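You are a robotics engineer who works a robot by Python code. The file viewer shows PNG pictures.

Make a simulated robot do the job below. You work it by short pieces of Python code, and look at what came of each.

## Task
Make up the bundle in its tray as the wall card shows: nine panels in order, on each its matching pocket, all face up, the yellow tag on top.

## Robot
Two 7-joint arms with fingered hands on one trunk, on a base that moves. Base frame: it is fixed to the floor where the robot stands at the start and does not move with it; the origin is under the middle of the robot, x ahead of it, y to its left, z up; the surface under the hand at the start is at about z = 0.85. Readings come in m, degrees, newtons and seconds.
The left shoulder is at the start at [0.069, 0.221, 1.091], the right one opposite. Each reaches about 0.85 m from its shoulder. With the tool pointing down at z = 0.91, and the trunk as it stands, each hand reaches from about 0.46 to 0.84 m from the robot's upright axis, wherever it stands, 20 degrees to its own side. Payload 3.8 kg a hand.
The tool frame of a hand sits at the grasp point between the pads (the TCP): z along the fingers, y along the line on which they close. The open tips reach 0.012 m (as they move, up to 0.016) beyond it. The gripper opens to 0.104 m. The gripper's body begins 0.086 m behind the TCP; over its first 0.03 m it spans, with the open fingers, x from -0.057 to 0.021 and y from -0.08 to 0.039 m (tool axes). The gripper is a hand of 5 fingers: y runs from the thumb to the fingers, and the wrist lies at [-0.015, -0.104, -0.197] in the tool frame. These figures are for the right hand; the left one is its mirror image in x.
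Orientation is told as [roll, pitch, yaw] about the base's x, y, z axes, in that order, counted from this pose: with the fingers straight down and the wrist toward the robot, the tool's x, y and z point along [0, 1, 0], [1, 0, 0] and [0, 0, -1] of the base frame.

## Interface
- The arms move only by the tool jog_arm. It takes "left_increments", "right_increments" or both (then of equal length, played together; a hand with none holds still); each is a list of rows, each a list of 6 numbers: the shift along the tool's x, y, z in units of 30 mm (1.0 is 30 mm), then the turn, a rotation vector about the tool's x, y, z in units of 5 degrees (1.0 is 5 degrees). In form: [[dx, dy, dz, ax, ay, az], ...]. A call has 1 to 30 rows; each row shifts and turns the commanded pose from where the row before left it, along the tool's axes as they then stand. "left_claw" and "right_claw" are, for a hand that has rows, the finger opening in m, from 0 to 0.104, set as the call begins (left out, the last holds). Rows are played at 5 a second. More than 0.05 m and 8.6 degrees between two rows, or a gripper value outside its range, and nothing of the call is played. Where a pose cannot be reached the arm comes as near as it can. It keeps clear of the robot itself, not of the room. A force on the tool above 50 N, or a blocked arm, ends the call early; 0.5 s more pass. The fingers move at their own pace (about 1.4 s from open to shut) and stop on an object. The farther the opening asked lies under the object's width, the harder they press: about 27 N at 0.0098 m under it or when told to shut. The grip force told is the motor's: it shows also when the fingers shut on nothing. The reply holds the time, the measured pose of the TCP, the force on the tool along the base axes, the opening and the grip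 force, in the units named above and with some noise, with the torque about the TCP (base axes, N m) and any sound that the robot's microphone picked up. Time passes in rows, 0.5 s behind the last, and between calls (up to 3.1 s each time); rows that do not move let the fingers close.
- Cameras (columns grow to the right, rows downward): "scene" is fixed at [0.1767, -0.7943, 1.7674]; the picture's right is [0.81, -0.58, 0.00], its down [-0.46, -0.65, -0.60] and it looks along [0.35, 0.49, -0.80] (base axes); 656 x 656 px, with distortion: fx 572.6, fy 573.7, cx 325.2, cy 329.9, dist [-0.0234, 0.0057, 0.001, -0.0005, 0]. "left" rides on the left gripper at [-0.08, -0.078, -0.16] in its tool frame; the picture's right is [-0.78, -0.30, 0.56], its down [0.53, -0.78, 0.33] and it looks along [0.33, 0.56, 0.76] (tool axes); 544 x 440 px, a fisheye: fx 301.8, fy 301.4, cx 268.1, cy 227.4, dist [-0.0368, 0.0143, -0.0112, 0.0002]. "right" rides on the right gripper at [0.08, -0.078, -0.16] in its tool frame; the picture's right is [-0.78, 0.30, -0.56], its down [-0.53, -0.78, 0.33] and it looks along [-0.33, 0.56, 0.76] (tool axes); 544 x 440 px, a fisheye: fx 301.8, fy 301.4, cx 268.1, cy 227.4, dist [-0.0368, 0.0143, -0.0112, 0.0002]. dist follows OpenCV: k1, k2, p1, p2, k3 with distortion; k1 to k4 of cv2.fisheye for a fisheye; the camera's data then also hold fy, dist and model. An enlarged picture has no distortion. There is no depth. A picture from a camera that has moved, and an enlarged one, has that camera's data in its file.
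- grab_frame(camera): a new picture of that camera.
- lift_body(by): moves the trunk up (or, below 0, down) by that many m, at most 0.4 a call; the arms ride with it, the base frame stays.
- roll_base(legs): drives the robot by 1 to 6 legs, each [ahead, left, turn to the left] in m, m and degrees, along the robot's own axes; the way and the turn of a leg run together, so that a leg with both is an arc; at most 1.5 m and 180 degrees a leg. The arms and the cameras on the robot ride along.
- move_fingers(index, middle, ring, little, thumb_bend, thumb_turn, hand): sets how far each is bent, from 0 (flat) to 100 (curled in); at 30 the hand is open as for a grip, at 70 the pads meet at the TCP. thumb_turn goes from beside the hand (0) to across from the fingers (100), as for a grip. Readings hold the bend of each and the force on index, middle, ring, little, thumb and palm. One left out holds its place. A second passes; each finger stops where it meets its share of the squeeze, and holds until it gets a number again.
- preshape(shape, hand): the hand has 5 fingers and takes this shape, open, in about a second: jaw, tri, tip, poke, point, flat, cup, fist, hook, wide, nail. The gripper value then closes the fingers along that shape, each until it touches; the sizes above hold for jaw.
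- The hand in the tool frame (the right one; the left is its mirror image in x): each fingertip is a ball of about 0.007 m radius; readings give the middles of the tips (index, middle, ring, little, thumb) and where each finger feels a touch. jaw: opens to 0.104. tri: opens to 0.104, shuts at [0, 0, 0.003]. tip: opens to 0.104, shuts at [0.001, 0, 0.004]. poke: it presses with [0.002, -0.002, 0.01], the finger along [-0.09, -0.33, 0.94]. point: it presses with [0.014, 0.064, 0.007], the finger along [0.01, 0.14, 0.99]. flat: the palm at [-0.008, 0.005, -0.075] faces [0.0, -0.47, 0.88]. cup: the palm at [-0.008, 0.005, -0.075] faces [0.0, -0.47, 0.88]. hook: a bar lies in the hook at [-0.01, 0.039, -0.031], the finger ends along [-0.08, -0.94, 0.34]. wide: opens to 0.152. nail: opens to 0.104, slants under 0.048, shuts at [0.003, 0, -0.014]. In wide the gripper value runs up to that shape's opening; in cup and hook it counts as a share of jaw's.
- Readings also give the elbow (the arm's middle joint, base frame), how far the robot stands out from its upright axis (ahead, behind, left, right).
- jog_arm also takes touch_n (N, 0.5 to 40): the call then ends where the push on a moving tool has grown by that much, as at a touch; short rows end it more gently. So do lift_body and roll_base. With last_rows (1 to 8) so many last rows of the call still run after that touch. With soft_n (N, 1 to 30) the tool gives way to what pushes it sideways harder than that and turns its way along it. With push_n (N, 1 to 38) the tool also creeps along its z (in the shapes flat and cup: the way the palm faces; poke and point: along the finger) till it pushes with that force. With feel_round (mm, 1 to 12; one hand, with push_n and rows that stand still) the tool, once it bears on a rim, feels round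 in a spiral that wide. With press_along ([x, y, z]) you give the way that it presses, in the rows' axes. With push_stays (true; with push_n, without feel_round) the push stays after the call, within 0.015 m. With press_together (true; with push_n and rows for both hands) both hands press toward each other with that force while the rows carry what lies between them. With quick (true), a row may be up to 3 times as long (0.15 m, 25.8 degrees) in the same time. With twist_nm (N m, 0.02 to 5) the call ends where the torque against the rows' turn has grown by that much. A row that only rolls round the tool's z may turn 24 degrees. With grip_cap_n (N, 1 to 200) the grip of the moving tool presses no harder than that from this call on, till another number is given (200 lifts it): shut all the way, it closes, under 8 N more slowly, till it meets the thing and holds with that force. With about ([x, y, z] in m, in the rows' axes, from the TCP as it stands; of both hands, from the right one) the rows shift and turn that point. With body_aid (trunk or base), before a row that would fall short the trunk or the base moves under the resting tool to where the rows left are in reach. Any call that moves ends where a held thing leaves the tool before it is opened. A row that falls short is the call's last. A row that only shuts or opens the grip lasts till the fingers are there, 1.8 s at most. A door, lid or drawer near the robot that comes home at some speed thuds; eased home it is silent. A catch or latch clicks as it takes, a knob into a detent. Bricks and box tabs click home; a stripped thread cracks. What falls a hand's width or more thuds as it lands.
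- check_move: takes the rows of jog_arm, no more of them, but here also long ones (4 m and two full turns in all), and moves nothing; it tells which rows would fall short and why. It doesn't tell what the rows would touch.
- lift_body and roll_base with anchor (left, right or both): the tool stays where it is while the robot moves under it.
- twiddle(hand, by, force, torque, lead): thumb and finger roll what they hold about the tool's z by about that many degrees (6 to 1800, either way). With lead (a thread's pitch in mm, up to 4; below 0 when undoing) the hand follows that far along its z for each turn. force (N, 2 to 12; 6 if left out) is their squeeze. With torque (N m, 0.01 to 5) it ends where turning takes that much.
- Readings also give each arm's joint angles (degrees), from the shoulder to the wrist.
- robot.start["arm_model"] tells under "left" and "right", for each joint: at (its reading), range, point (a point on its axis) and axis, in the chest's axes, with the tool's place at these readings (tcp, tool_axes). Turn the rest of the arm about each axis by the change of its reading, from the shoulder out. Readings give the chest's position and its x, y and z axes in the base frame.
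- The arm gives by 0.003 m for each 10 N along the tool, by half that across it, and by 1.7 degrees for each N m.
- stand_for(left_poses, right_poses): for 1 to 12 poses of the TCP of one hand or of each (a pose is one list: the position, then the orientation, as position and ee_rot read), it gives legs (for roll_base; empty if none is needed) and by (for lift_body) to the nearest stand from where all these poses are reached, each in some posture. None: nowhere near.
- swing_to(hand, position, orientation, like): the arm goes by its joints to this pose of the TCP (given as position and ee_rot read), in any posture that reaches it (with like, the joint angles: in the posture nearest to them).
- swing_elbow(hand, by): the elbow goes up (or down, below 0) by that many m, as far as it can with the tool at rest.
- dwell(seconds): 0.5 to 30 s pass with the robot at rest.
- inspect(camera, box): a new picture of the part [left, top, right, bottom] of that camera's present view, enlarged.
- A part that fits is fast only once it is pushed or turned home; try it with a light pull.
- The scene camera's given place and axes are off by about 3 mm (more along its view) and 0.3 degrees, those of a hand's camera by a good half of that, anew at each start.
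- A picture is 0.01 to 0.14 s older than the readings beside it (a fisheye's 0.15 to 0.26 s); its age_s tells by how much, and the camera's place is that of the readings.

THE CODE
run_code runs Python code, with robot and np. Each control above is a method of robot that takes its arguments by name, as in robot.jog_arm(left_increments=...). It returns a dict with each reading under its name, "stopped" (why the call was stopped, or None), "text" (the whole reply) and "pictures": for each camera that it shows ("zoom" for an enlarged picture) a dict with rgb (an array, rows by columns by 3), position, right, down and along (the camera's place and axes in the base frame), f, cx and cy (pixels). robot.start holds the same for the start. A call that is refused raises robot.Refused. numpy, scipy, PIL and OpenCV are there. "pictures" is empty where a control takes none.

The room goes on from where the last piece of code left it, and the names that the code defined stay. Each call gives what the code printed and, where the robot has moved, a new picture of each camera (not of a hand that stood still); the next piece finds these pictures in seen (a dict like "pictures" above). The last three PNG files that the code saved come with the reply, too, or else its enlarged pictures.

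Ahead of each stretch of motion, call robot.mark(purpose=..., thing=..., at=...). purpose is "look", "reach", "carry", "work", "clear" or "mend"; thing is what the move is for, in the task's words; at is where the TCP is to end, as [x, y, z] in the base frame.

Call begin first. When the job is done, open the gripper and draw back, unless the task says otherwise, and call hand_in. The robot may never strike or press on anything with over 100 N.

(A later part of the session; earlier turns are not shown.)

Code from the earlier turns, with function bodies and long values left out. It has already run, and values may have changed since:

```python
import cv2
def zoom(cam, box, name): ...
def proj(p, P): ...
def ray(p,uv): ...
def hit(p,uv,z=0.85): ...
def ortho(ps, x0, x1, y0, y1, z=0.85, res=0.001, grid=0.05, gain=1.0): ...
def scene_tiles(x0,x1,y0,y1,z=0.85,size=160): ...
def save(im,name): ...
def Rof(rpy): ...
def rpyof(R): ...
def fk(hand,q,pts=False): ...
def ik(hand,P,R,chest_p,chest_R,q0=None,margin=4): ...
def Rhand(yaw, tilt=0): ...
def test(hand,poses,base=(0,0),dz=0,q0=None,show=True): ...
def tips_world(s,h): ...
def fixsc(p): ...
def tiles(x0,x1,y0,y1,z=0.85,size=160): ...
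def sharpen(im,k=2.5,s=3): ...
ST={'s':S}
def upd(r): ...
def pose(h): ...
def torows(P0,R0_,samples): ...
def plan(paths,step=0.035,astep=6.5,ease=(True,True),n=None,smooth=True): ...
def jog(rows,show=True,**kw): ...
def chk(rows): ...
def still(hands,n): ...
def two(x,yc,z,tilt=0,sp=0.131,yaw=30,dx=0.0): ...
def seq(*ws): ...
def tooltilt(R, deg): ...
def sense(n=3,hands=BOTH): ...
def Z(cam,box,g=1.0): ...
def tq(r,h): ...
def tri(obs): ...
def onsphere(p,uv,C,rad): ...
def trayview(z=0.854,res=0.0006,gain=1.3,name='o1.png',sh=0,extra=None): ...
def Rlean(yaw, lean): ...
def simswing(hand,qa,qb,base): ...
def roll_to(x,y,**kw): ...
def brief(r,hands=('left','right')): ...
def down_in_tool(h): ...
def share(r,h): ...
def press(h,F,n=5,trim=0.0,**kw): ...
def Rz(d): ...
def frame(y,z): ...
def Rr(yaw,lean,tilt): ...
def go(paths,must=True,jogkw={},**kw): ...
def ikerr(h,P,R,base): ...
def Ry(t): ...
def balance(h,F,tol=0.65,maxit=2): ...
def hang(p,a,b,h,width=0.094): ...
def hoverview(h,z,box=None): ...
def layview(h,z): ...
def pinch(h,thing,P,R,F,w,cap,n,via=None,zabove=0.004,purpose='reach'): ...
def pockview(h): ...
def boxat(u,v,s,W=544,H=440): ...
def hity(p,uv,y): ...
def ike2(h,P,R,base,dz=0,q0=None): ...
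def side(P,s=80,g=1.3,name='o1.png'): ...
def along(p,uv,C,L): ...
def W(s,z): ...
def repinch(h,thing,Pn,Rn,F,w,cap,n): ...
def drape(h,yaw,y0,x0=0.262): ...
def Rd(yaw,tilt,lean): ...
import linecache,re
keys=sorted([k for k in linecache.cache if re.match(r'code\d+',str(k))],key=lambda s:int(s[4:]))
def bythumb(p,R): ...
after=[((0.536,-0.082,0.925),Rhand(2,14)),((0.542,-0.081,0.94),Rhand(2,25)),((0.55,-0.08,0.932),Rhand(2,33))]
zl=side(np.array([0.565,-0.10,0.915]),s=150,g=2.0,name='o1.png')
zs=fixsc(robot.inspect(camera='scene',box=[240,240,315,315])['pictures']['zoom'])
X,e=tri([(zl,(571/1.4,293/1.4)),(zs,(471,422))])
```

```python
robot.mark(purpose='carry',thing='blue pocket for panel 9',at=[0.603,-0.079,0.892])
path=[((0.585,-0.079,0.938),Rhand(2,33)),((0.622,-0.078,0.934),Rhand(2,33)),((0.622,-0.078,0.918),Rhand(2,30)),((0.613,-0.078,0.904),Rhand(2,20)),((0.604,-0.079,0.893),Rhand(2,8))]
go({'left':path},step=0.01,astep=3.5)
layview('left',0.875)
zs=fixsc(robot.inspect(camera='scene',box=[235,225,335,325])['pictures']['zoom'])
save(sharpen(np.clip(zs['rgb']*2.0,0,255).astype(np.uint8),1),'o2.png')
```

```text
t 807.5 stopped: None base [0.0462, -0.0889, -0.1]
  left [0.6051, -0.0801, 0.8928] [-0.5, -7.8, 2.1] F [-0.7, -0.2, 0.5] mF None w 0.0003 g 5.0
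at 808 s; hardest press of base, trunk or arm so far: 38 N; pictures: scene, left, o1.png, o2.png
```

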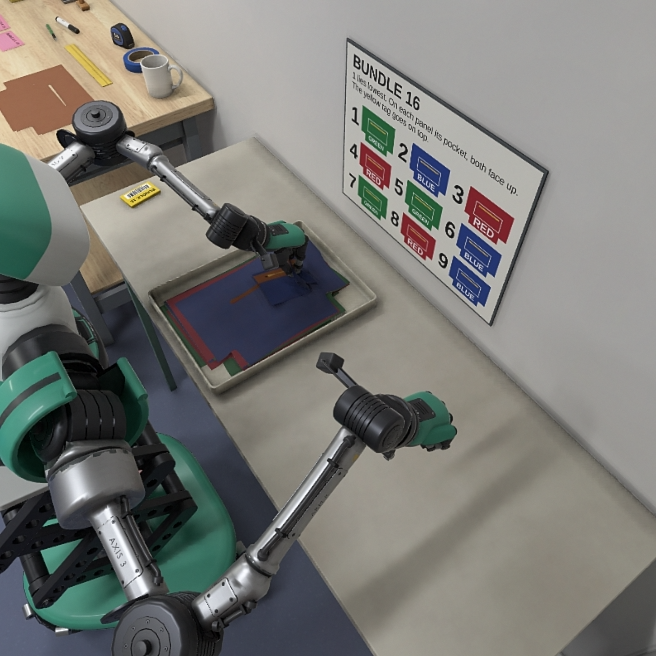

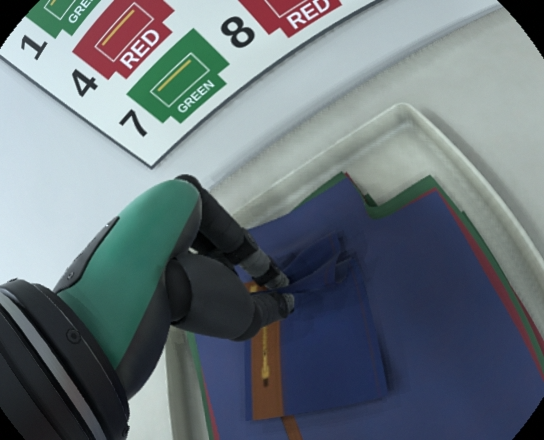

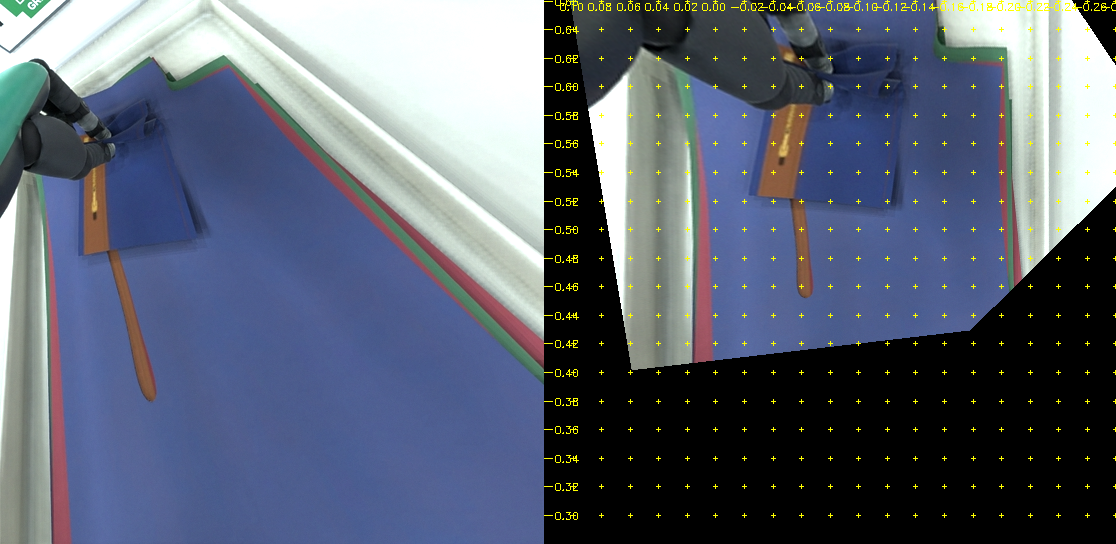

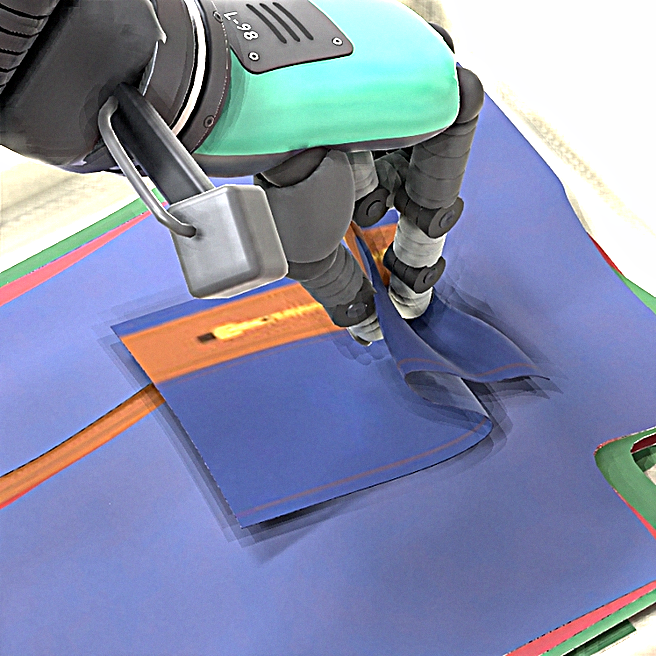

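```python
robot.mark(purpose='work',thing='blue pocket for panel 9',at=[0.563,-0.08,0.879])
go({'left':[((0.604,-0.079,0.881),Rhand(2,2))]},step=0.004,astep=2.5)
Fz,d,a=press('left',3.0,n=5)
zs=fixsc(robot.inspect(camera='scene',box=[235,225,335,325])['pictures']['zoom'])
save(sharpen(np.clip(zs['rgb']*2.0,0,255).astype(np.uint8),1),'o2.png')
```

```text
t 808.9 stopped: None base [0.0462, -0.0889, -0.1]
  left [0.6032, -0.0787, 0.8809] [0.2, -2.3, 2.1] F [-0.2, -0.1, 2.0] mF None w 0.0003 g 5.0
t 810.1 stopped: None base [0.0462, -0.0889, -0.1]
  left [0.6033, -0.0789, 0.8795] [0.2, -2.3, 2.1] F [-0.1, 0.2, 3.1] mF [-0.04, 0.27, 1.35] w 0.0003 g 5.0
     left Fz 3.1 tau -0.049 index-thumb -4.9 N  tilt -2.30  tips [-0.002, 0.001, 0.0033] [0.0001, -0.0119, 0.0036]
at 810 s; hardest press of base, trunk or arm so far: 38 N; pictures: scene, left, o2.png
```

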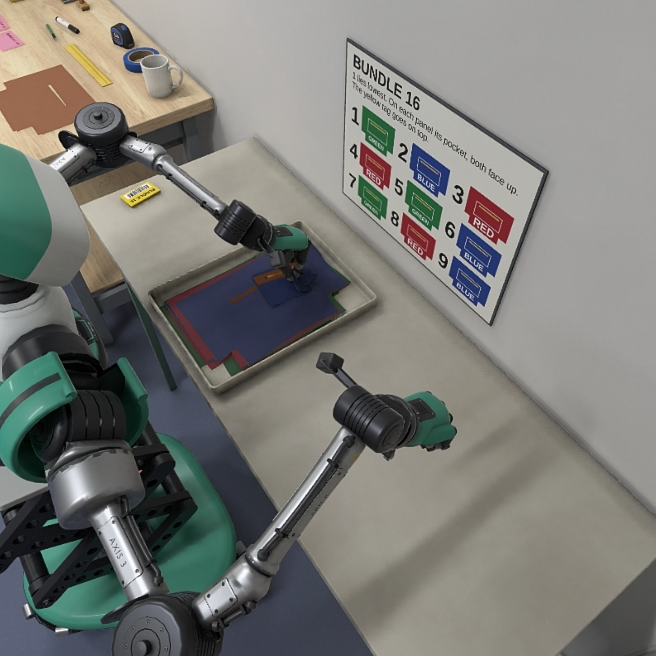

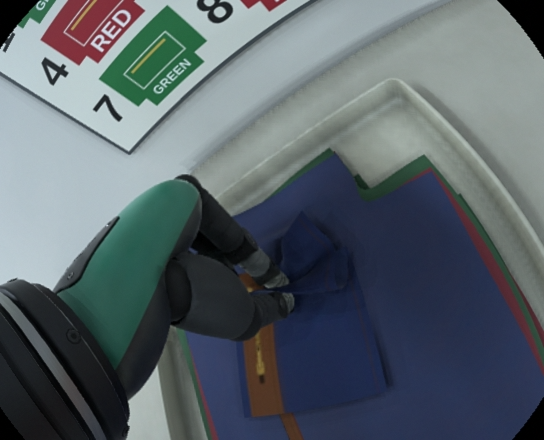

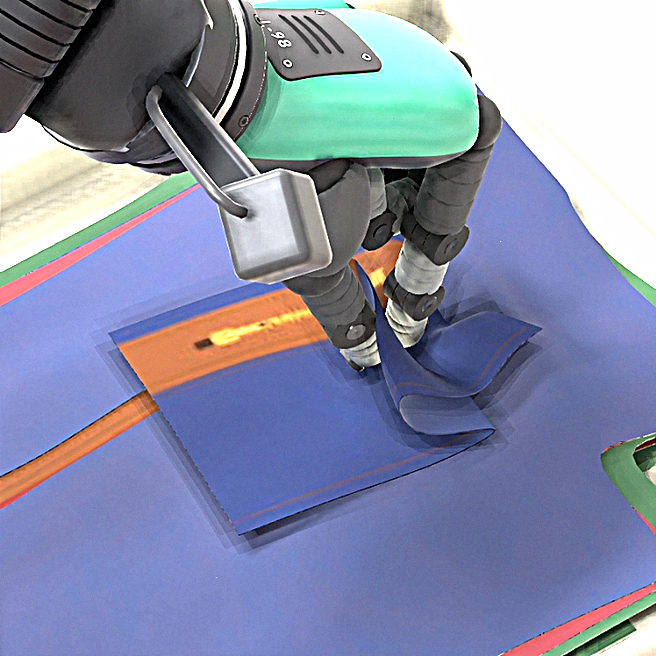

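```python
P1,R1=pose('left')
rows=plan({'left':[(P1+[-0.043,-0.001,0.0],Rhand(2,1.3))]},n=5)
rows['left']+= [[0.]*6]*2
r=jog(rows,push_n=3.0,press_along=down_in_tool('left'),left_claw=0.082); share(r,'left')
layview('left',0.873)
zs=fixsc(robot.inspect(camera='scene',box=[205,225,325,345])['pictures']['zoom'])
save(sharpen(np.clip(zs['rgb']*2.0,0,255).astype(np.uint8),1),'o2.png')
```

```text
t 812.1 stopped: None base [0.0462, -0.0889, -0.1]
  left [0.5606, -0.0795, 0.879] [-0.3, -0.8, 2.0] F [0.1, -0.7, 0.3] mF [-0.15, -0.04, 0.83] w 0.0782 g 0.5
     left Fz 0.3 tau -0.011 index-thumb -0.2 N  tilt -0.80  tips [0.0003, 0.0427, 0.0051] [0.0002, -0.046, 0.0037]
at 812 s; hardest press of base, trunk or arm so far: 38 N; pictures: scene, left, o1.png, o2.png
```

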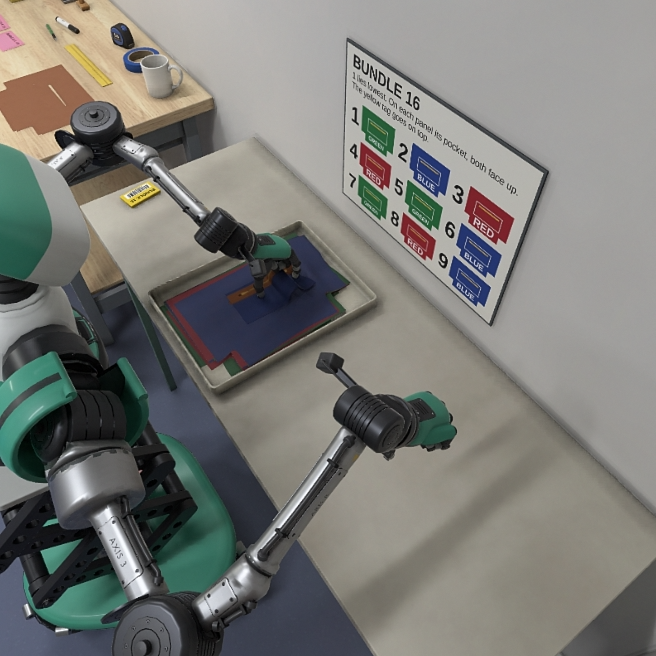

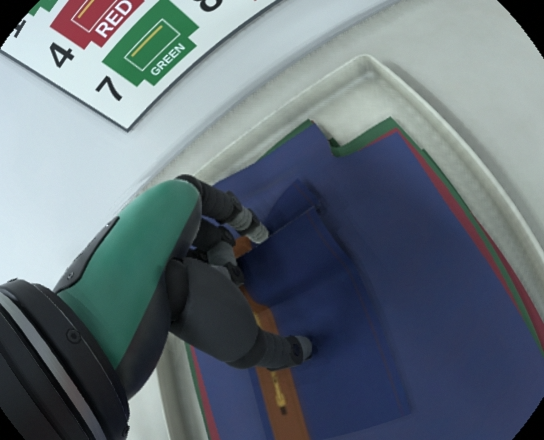

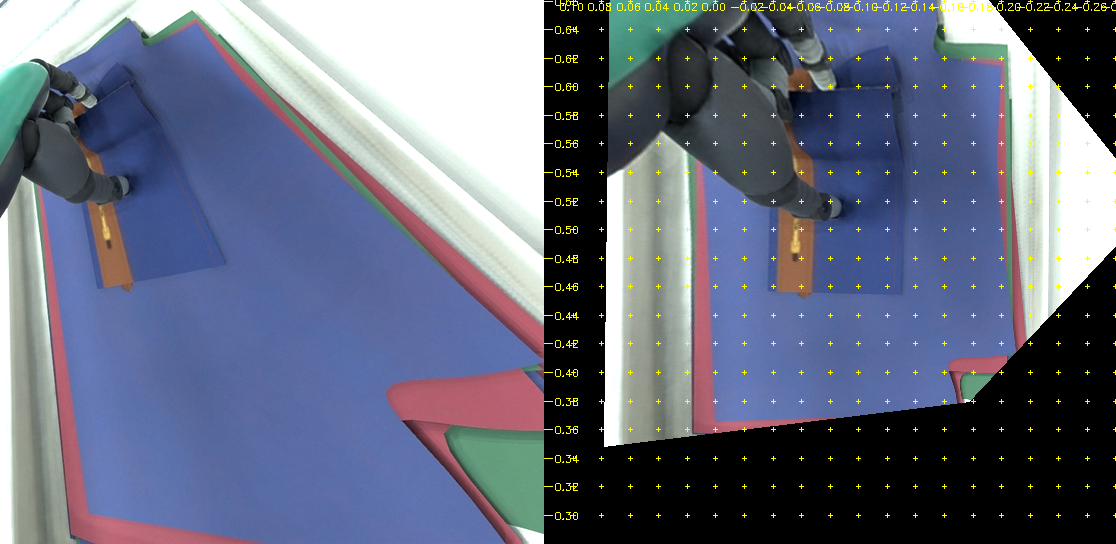

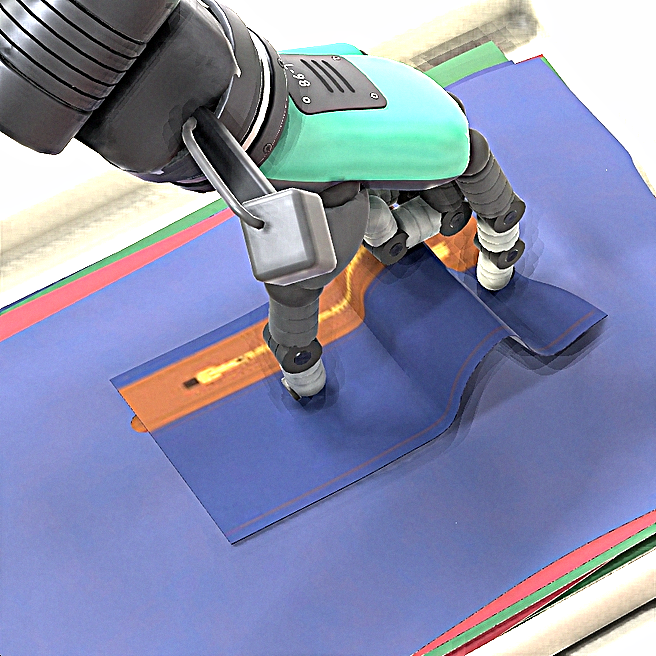

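```python
Fz,d,a=press('left',3.2,n=5)
P1,R1=pose('left')
rows=plan({'left':[(P1+[-0.013,0,-0.0008],R1)]},n=2)
rows['left']+= [[0.]*6]*3
r=jog(rows,push_n=3.2,press_along=down_in_tool('left'),left_claw=0.104); share(r,'left')
layview('left',0.873)
zs=fixsc(robot.inspect(camera='scene',box=[205,225,325,345])['pictures']['zoom'])
save(sharpen(np.clip(zs['rgb']*2.0,0,255).astype(np.uint8),1),'o2.png')
```

```text
t 813.4 stopped: None base [0.0462, -0.0889, -0.1]
  left [0.5623, -0.081, 0.8767] [-0.2, -0.7, 2.0] F [0.9, 1.1, 3.2] mF [-0.15, 0.05, 2.43] w 0.0734 g 0.8
     left Fz 3.2 tau -0.090 index-thumb -1.9 N  tilt -0.70  tips [-0.0004, 0.0435, 0.0047] [0.0002, -0.046, 0.0037]
t 815.0 stopped: None base [0.0462, -0.0889, -0.1]
  left [0.5495, -0.0808, 0.8745] [-0.2, -0.8, 2.1] F [0.3, -0.2, 3.3] mF [0.4, 0.26, 1.94] w 0.0944 g 0.0
     left Fz 3.3 tau 0.021 index-thumb 0.6 N  tilt -0.80  tips [0.0007, 0.0549, 0.0031] [0.0004, -0.0618, 0.0004]
at 816 s; hardest press of base, trunk or arm so far: 38 N; pictures: scene, left, o1.png, o2.png
```

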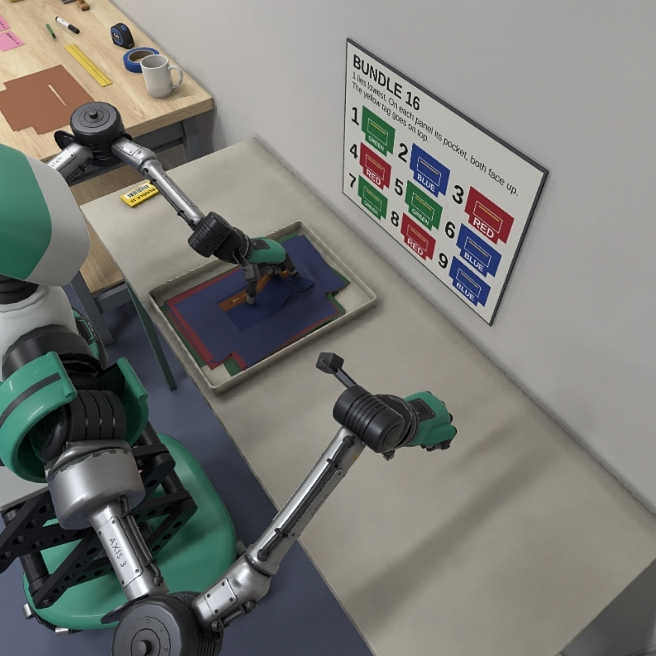

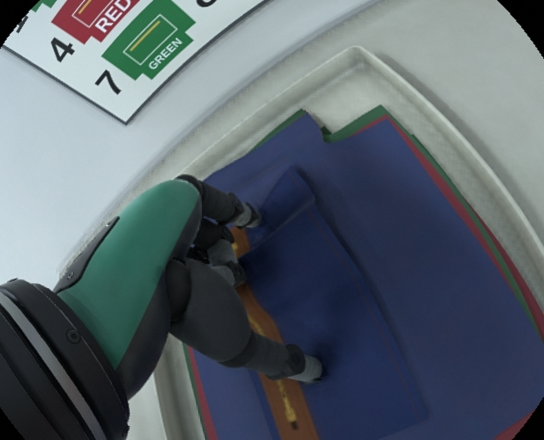

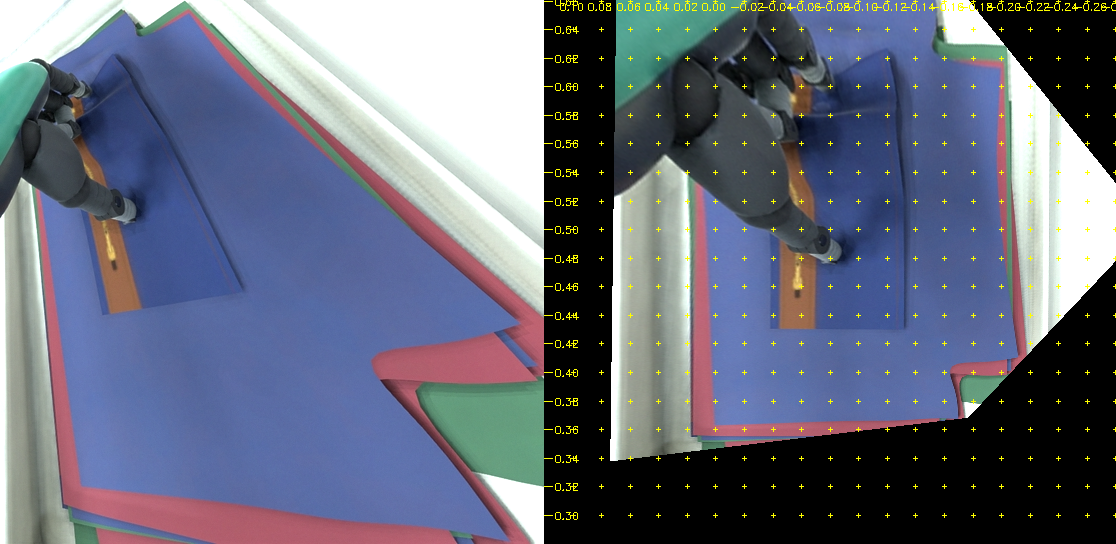

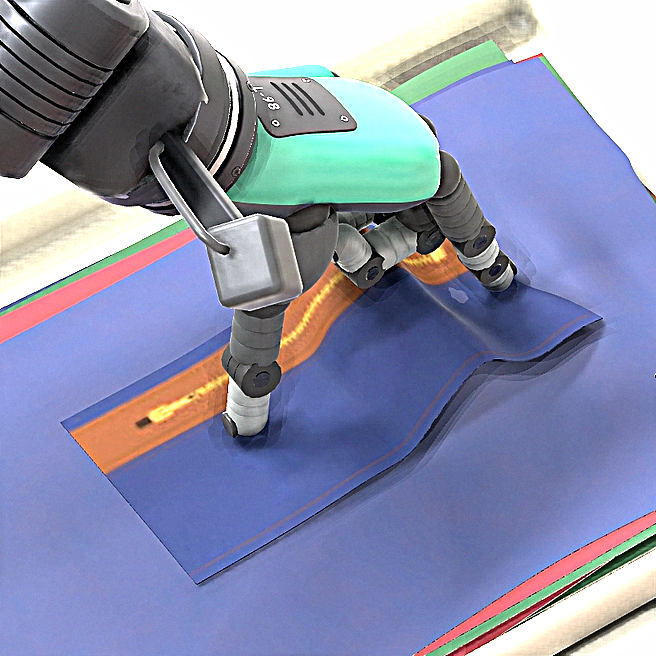

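```python
P1,R1=pose('left')
robot.mark(purpose='clear',thing='blue pocket for panel 9',at=[0.535,0.0,0.965])
go({'left':[(P1+[0,0,0.012],R1),(P1+[0,0.005,0.05],R1),((0.535,0.0,0.965),Rhand(-12))]},step=0.025)
T=trayview(z=0.872,gain=1.6,name='o1.png')
zs=fixsc(robot.inspect(camera='scene',box=[205,225,325,345])['pictures']['zoom'])
save(sharpen(np.clip(zs['rgb']*2.0,0,255).astype(np.uint8),1),'o2.png')
zl=side(np.array([0.54,-0.09,0.875]),s=240,g=1.7,name='o3.png')
```

```text
t 817.8 stopped: None base [0.0462, -0.0889, -0.1]
  left [0.5343, -0.0008, 0.9644] [-0.1, 0.0, -12.2] F [0.5, 0.0, -0.2] mF None w 0.0976 g 0.1
at 819 s; hardest press of base, trunk or arm so far: 38 N; pictures: scene, left, o1.png, o2.png, o3.png
```

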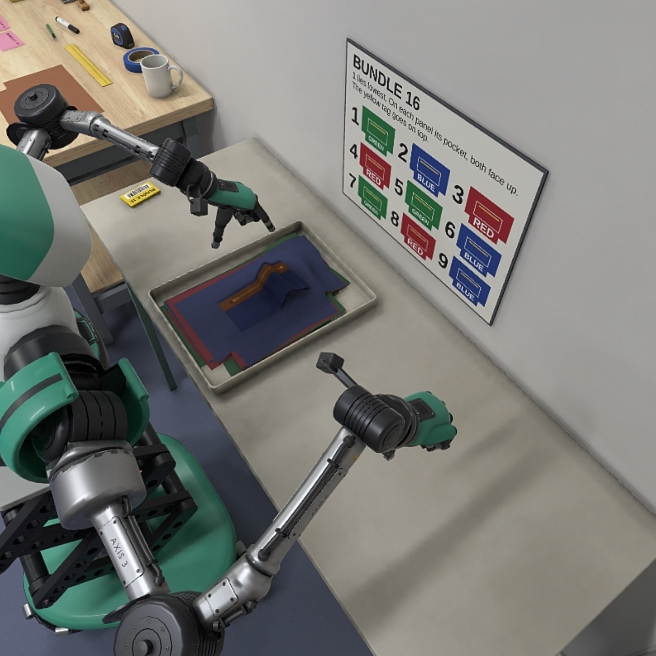

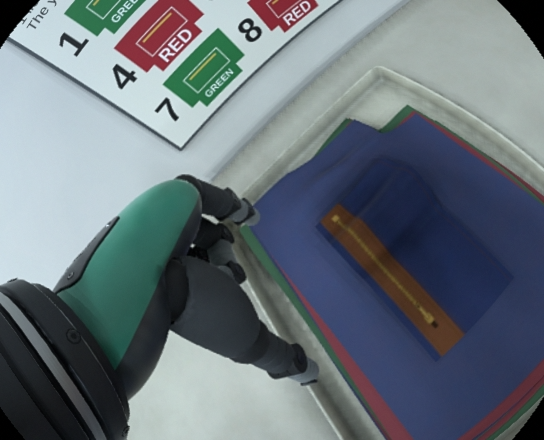

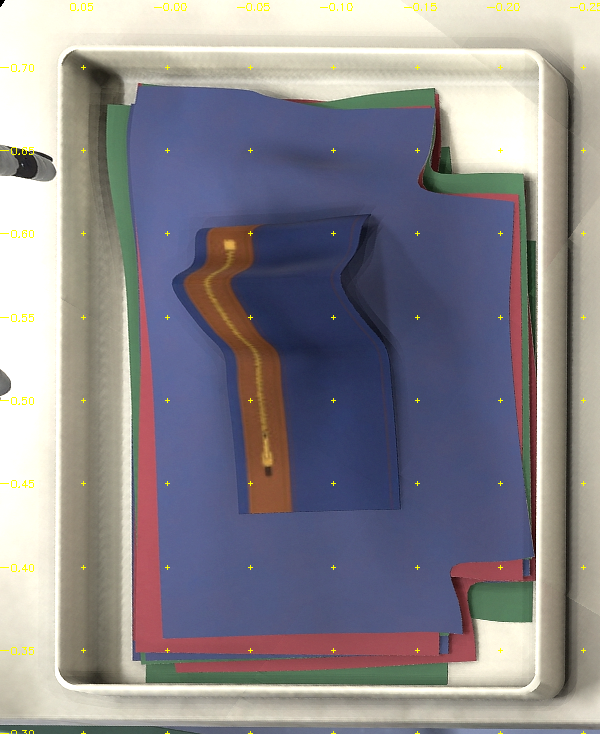

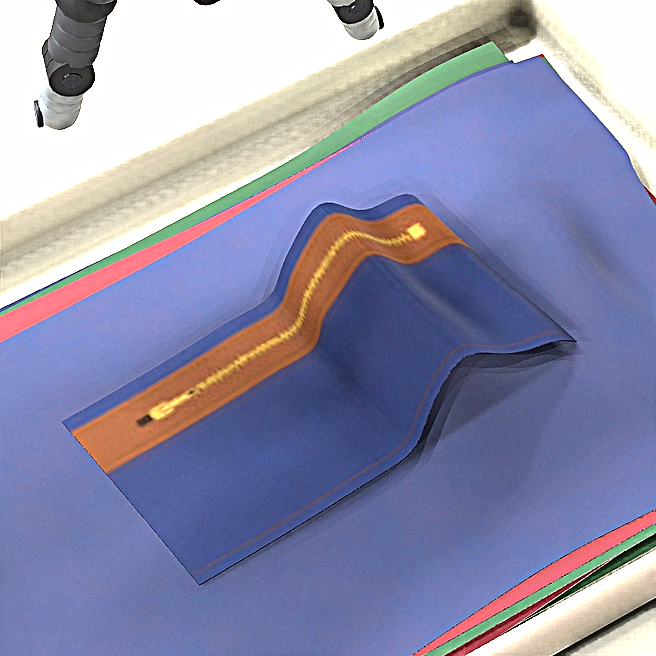

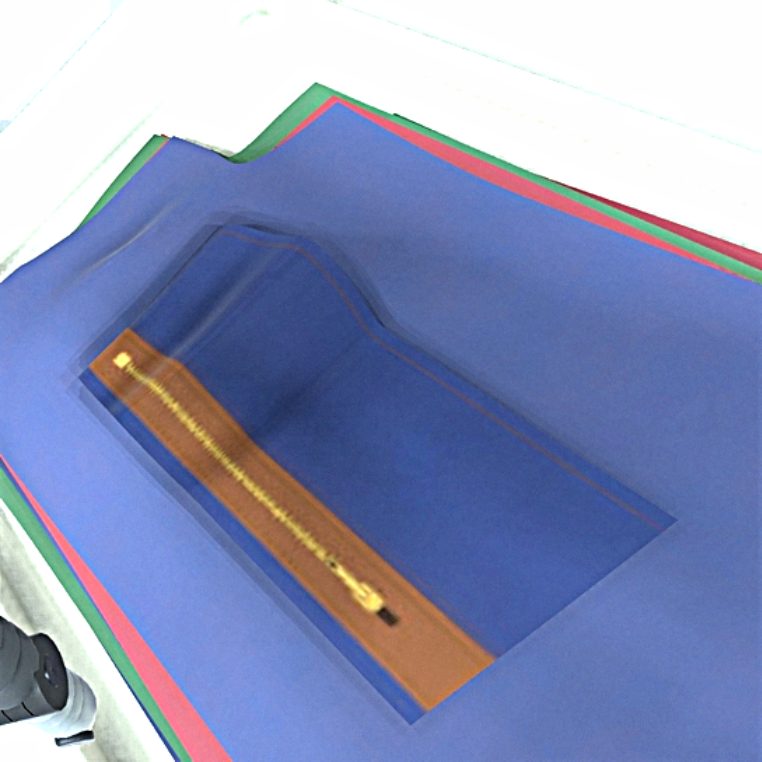

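```python
print(tri([(zl,(303/1.4,242/1.4)),(zs,(462,353))]))
print(tri([(zl,(228/1.4,224/1.4)),(zs,(576,341))]))
print(tri([(zl,(80/1.4,377/1.4)),(zs,(411,195))]))
print(tri([(zl,(676/1.4,519/1.4)),(zs,(199,584))]))
print(tri([(zl,(413/1.4,723/1.4)),(zs,(63,423))]))
for uv in [(270,300),(300,235),(325,203),(365,208),(411,195)]: print(np.round(hity(zs,uv,-0.04),3))
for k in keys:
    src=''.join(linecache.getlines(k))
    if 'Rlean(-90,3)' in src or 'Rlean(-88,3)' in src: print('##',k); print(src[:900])
```

```text
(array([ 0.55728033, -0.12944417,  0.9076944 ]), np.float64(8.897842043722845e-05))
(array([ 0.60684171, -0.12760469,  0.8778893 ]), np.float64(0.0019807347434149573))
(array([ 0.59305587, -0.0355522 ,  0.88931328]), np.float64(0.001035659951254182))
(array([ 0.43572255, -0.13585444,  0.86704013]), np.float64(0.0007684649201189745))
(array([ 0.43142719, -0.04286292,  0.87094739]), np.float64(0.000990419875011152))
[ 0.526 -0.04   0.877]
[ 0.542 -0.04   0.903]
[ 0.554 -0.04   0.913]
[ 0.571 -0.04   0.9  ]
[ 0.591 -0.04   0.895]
at 819 s; hardest press of base, trunk or arm so far: 38 N; pictures: none, as the robot has not moved
```

```python
Rf=Rlean(-88,3)
robot.mark(purpose='work',thing='crease in blue pocket 9',at=[0.572,-0.085,0.879])
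path=[((0.545,-0.045,0.962),Rlean(-52,2)),((0.555,-0.085,0.945),Rf),((0.555,-0.085,0.922),Rf)]
down=[((0.563,-0.085,0.905),Rf),((0.569,-0.085,0.89),Rf),((0.571,-0.085,0.881),Rf)]
print(chk(plan({'left':path+down},step=0.02,astep=7.5))[:100])
go({'left':path},step=0.025,astep=7.5,jogkw={'left_claw':0.04})
go({'left':down},step=0.009)
press('left',5.0,n=6)
zs=fixsc(robot.inspect(camera='scene',box=[205,225,325,345])['pictures']['zoom'])
save(sharpen(np.clip(zs['rgb']*2.0,0,255).astype(np.uint8),1),'o2.png')
```

```text
every row is in reach
left fingertips at the last pose, as now bent (base frame): [[0.572, -0.141, 0
t 822.9 stopped: None base [0.0462, -0.0889, -0.1]
  left [0.554, -0.0835, 0.9217] [3.1, 0.2, -88.1] F [0.9, -0.4, 0.3] mF None w 0.0401 g 0.0
t 824.8 stopped: None base [0.0462, -0.0889, -0.1]
  left [0.5704, -0.085, 0.8798] [3.1, 0.2, -88.1] F [-0.4, -0.5, -0.6] mF None w 0.0397 g 0.0
t 826.2 stopped: None base [0.0462, -0.0889, -0.1]
  left [0.5708, -0.0826, 0.8768] [3.2, 0.1, -88.1] F [-1.8, 0.9, 6.0] mF [-0.09, -0.17, 2.23] w 0.0393 g 0.0
     left Fz 6.0 tau -0.040 index-thumb -1.3 N  tilt 0.10  tips [0.0002, 0.0271, 0.0046] [-0.0005, -0.0284, 0.003]
at 826 s; hardest press of base, trunk or arm so far: 38 N; pictures: scene, left, o2.png
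```

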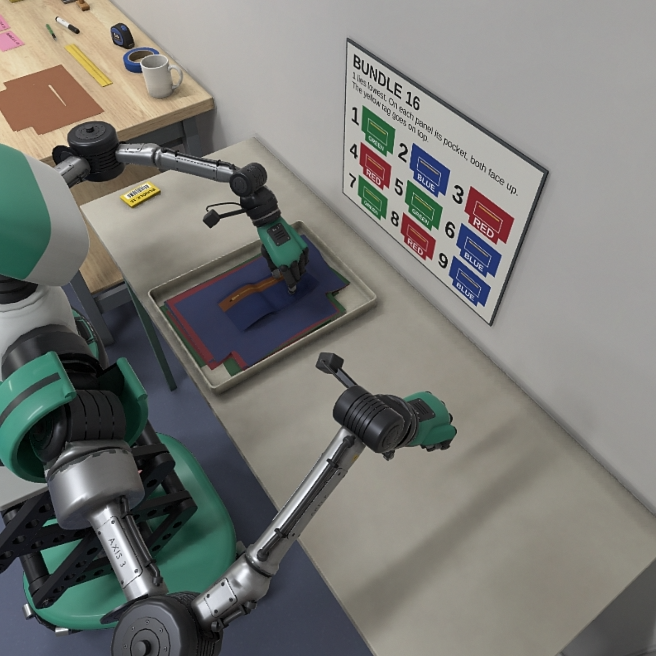

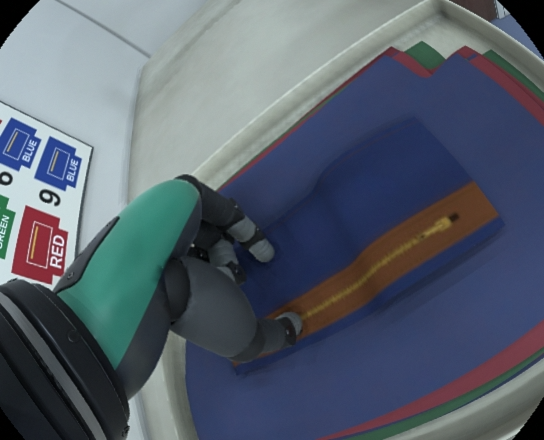

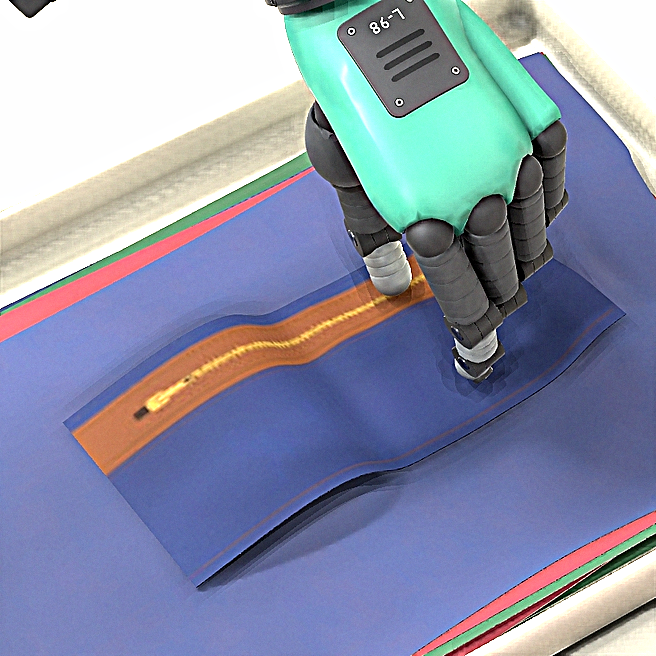

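```python
P1,R1=pose('left')
robot.mark(purpose='clear',thing='blue pocket for panel 9',at=[0.56,-0.04,0.95])
go({'left':[(P1+[0,0,0.012],R1),(P1+[-0.002,0.004,0.045],R1),((0.56,-0.03,0.955),Rlean(-85,2))]},step=0.025)
zs=fixsc(robot.inspect(camera='scene',box=[205,225,325,345])['pictures']['zoom'])
save(sharpen(np.clip(zs['rgb']*2.0,0,255).astype(np.uint8),1),'o2.png')
zt=fixsc(robot.inspect(camera='scene',box=[112,166,168,222])['pictures']['zoom'])
save(sharpen(np.clip(zt['rgb']*1.0,0,255).astype(np.uint8),1),'o3.png')
```

```text
t 828.1 stopped: None base [0.0462, -0.0889, -0.1]
  left [0.5601, -0.032, 0.9517] [2.1, 0.0, -85.0] F [0.1, 0.0, 0.6] mF None w 0.04 g 0.1
at 828 s; hardest press of base, trunk or arm so far: 38 N; pictures: scene, left, o2.png, o3.png
```

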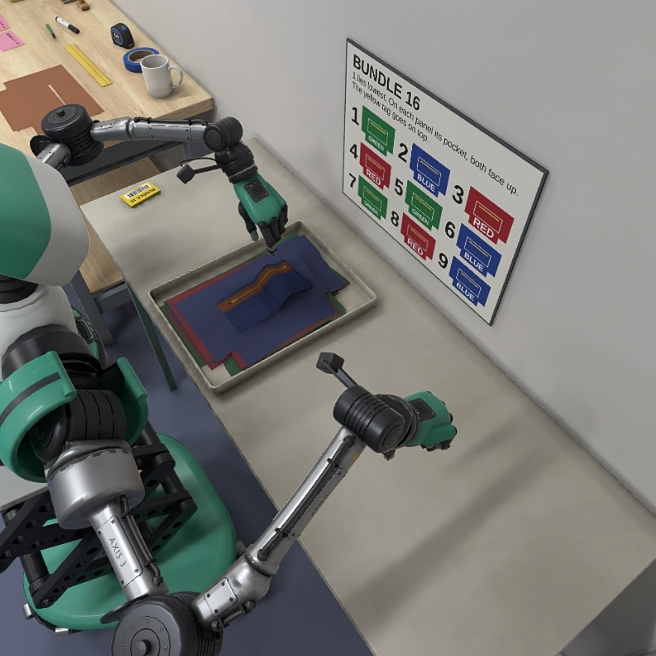

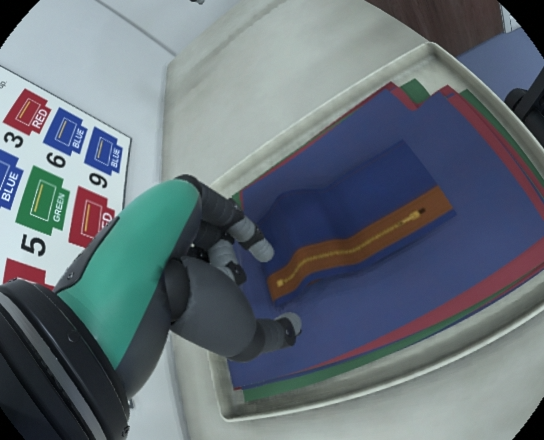

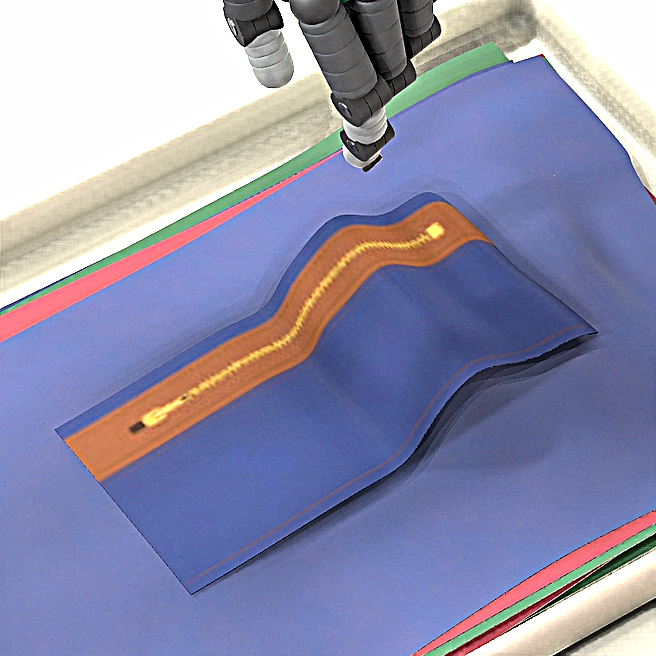

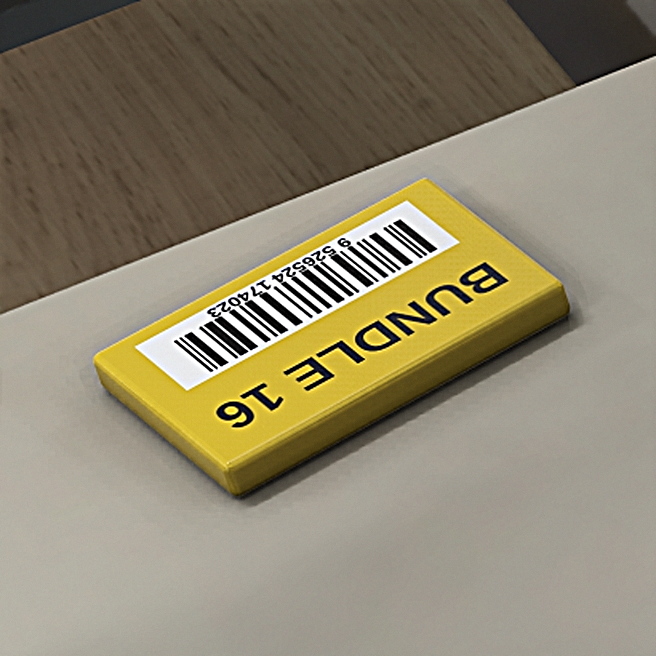

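```python
for top,bot in [((227,467),(237,497)),((563,282),(570,314)),((94,362),(101,388))]:
    B=hit(zt,bot,0.85)
    zz=min(np.arange(0.853,0.875,0.0005),key=lambda z:np.linalg.norm(hit(zt,top,z)[:2]-B[:2])); print(np.round(B,4),zz)
for zt_ in (0.860,0.862):
    Cs=np.array([hit(zt,uv,zt_) for uv in [(94,362),(428,178),(563,282),(227,467)]])
    c=Cs.mean(0); u=(Cs[1]-Cs[0]+Cs[2]-Cs[3])/2; v=(Cs[0]-Cs[3]+Cs[1]-Cs[2])/2
    print(zt_,np.round(c,4),'len',np.linalg.norm(u),'wid',np.linalg.norm(v),'ang',np.degrees(np.arctan2(u[1],u[0])))
Rt_=Rhand(-80)
print(chk(plan({'left':[((0.52,0.15,0.98),Rt_),((0.465,0.35,0.95),Rt_),((0.453,0.383,0.91),Rt_),((0.453,0.383,0.862),Rt_)]},step=0.04))[:400])
```

```text
[0.416  0.3555 0.85  ] 0.8579999999999994
[0.4981 0.3691 0.85  ] 0.8584999999999994
[0.4069 0.4046 0.85  ] 0.8569999999999995
0.86 [0.4524 0.3839 0.86  ] len 0.08401428513569924 wid 0.0488440451390162 ang 10.091094977154057
0.862 [0.4518 0.3813 0.862 ] len 0.08382910928131161 wid 0.048736387997426904 ang 10.09109497715411
every row is in reach
left fingertips at the last pose, as now bent (base frame): [[0.457, 0.356, 0.857], [0.46, 0.388, 0.908], [0.476, 0.394, 0.916], [0.486, 0.397, 0.922], [0.448, 0.411, 0.858]]
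at 828 s; hardest press of base, trunk or arm so far: 38 N; pictures: scene
```

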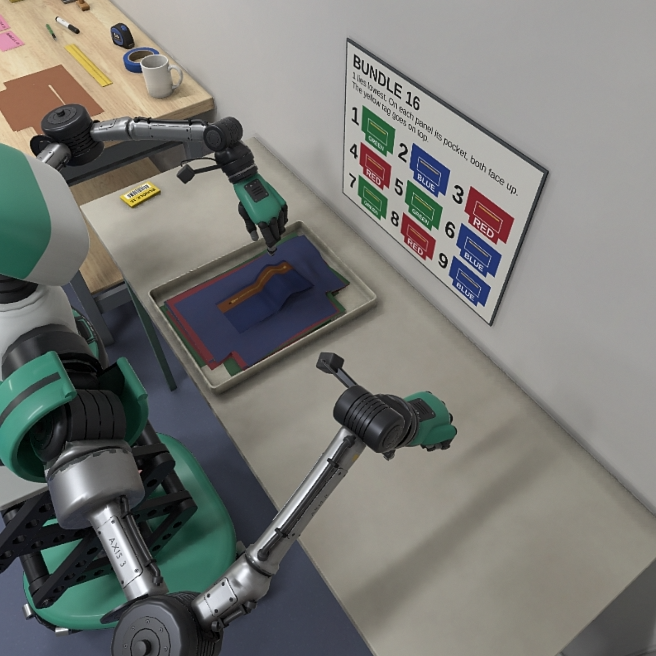

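```python
robot.mark(purpose='reach',thing='yellow tag',at=[0.453,0.386,0.862])
r=upd(robot.preshape(shape='tri',hand='left')); brief(r,['left'])
Rt_=Rhand(-80)
go({'left':[((0.52,0.15,0.975),Rt_),((0.465,0.35,0.945),Rt_),((0.453,0.386,0.90),Rt_)]},step=0.04,jogkw={'left_claw':0.072})
print(ST['s']['left_fingertips'])
zl=robot.inspect(camera='left',box=[204,190,434,420])['pictures']['zoom']
save(np.hstack([np.clip(zl['rgb']*1.1,0,255).astype(np.uint8),ortho(zl,0.38,0.38+0.0003*543.5,0.30,0.46,z=0.8585,res=0.0003,grid=0.02,gain=1.1)[:544]]),'o1.png')
```

```text
t 829.0 stopped: None base [0.0462, -0.0889, -0.1]
  left [0.5605, -0.0323, 0.9512] [2.0, 0.1, -85.1] F [0.9, -0.8, 0.5] mF None w 0.0951 g 0.1
t 832.3 stopped: None base [0.0462, -0.0889, -0.1]
  left [0.4516, 0.386, 0.8974] [-0.2, -0.3, -79.7] F [0.2, 0.3, -0.6] mF None w 0.0726 g 0.1
[[-0.0082, 0.0435, 0.0042], [0.0083, 0.0432, 0.004], [0.0249, -0.0066, -0.0555], [0.0363, -0.0081, -0.0617], [-0.0002, -0.0442, 0.0029]]
at 832 s; hardest press of base, trunk or arm so far: 38 N; pictures: scene, left, o1.png
```

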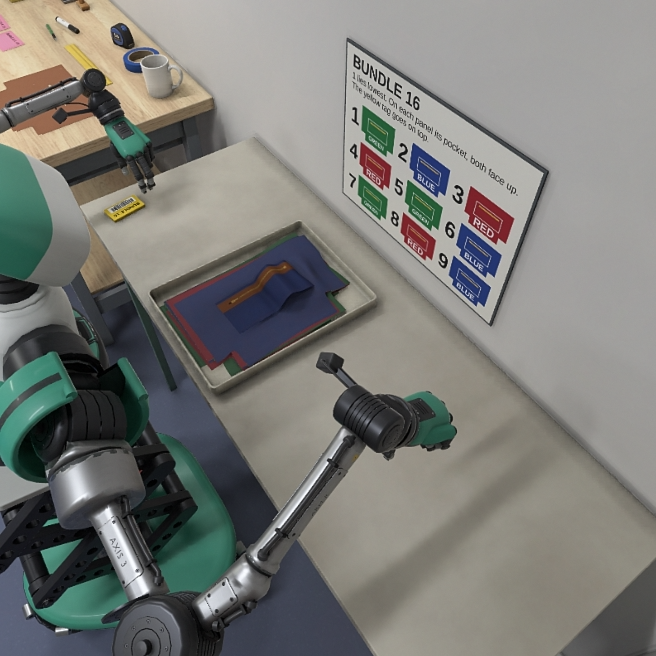

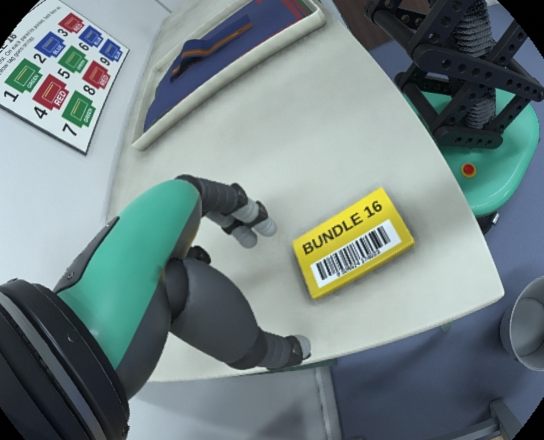

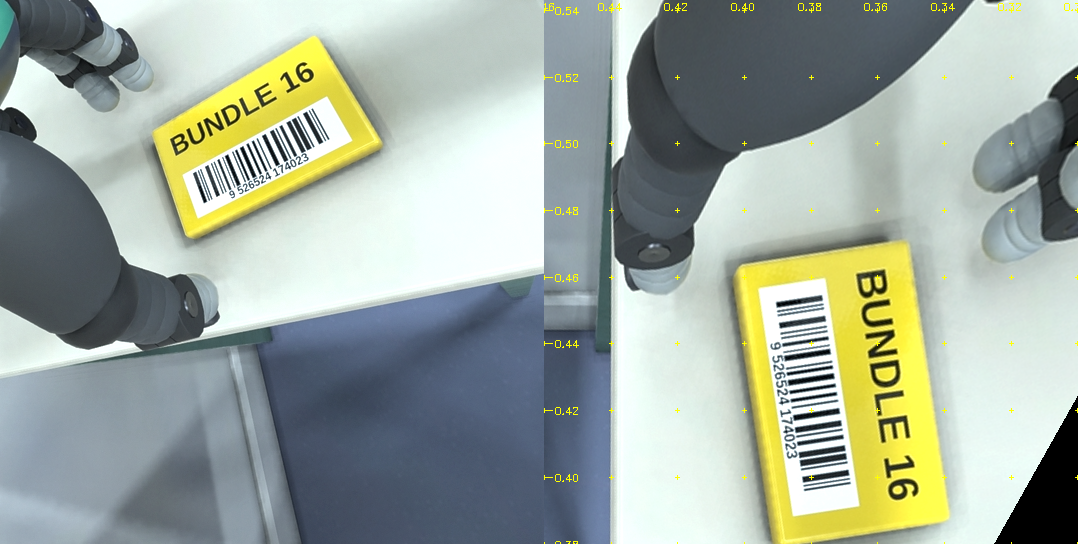

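```python
print([l for l in ST['s']['text'].splitlines() if any(w in l for w in ('sound','heard','stop','hardest','elbow'))])
zl=robot.inspect(camera='left',box=[254,150,434,330])['pictures']['zoom']
zt=fixsc(robot.inspect(camera='scene',box=[97,180,153,236])['pictures']['zoom'])
save(np.hstack([zl['rgb'],cv2.resize(zt['rgb'],(544,544))]),'o1.png')
save(np.hstack([ortho(zl,0.36,0.49,0.31,0.44,z=0.8585,res=0.00025,grid=0.02),ortho(zt,0.36,0.49,0.31,0.44,z=0.8585,res=0.00025,grid=0.02)]),'o2.png')
def ycorners(p,z):
    im=p['rgb'].astype(int); m=((im[...,0]-im[...,2]>60)&(im[...,1]-im[...,2]>50)).astype(np.uint8)
    cs,_=cv2.findContours(m,cv2.RETR_EXTERNAL,cv2.CHAIN_APPROX_NONE); c=max(cs,key=cv2.contourArea)[:,0,:]
    W=np.array([hit(p,uv,z)[:2] for uv in c[::3]],np.float32); return cv2.minAreaRect(W*1000)
print(ycorners(zl,0.858)); print(ycorners(zt,0.854))
```

```text
['left_elbow: [0.1229, 0.4264, 1.0899]', 'right_elbow: [0.1023, -0.6027, 1.057]', 'hardest press of base, trunk or arm so far: 38 N', 'stops so far: 1']
((395.4420166015625, 355.5850830078125), (85.24968719482422, 53.863128662109375), 8.377079010009766)
((387.2100524902344, 356.8560485839844), (86.84101867675781, 57.38822937011719), 8.485330581665039)
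at 833 s; hardest press of base, trunk or arm so far: 38 N; pictures: o1.png, o2.png
```

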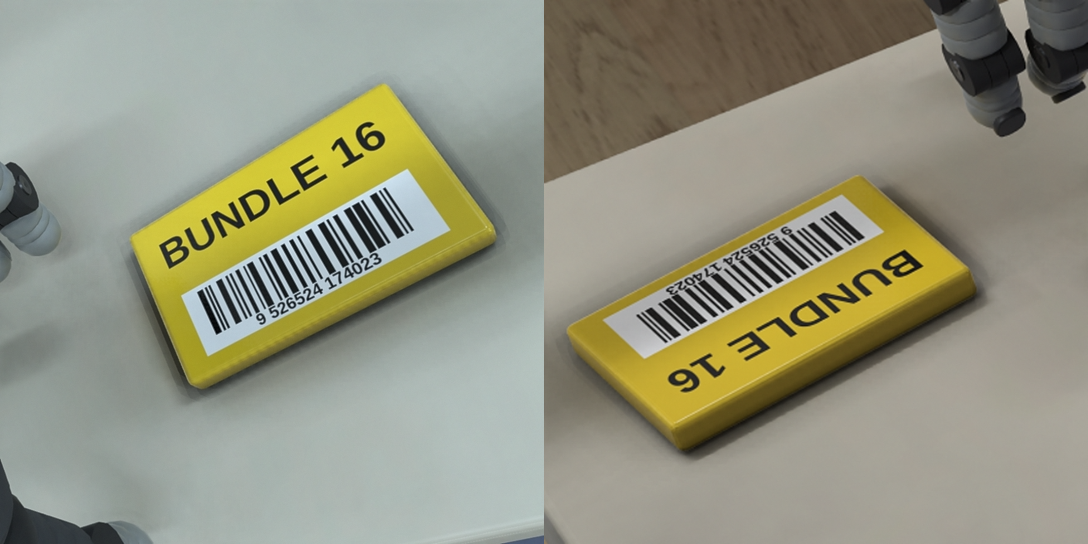

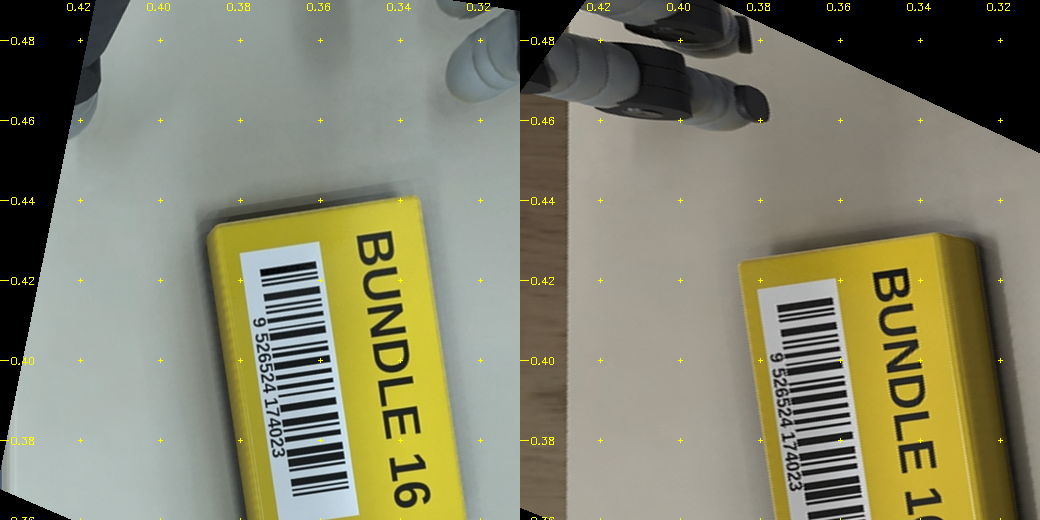

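```python
for i in range(2):
    zl=robot.inspect(camera='left',box=[264,140,454,330])['pictures']['zoom']
    zt=fixsc(robot.inspect(camera='scene',box=[90,180,156,246])['pictures']['zoom'])
    print(ycorners(zl,0.858),ycorners(zt,0.854))
save(np.hstack([ortho(zl,0.30,0.47,0.28,0.45,z=0.8585,res=0.0003,grid=0.02),ortho(zt,0.30,0.47,0.28,0.45,z=0.8585,res=0.0003,grid=0.02)]),'o2.png')
save(robot.grab_frame(camera='scene')['pictures']['scene']['rgb'],'o1.png')
```

```text
((395.47637939453125, 355.5846862792969), (85.28777313232422, 53.85981369018555), 8.3583984375) ((387.25811767578125, 357.1006164550781), (86.6532211303711, 57.37449264526367), 8.715861320495605)
((395.4659118652344, 355.5506286621094), (85.24040222167969, 53.71470642089844), 8.380324363708496) ((387.2603759765625, 357.0628662109375), (86.61280822753906, 57.38099670410156), 8.661564826965332)
at 833 s; hardest press of base, trunk or arm so far: 38 N; pictures: o2.png, o1.png
```

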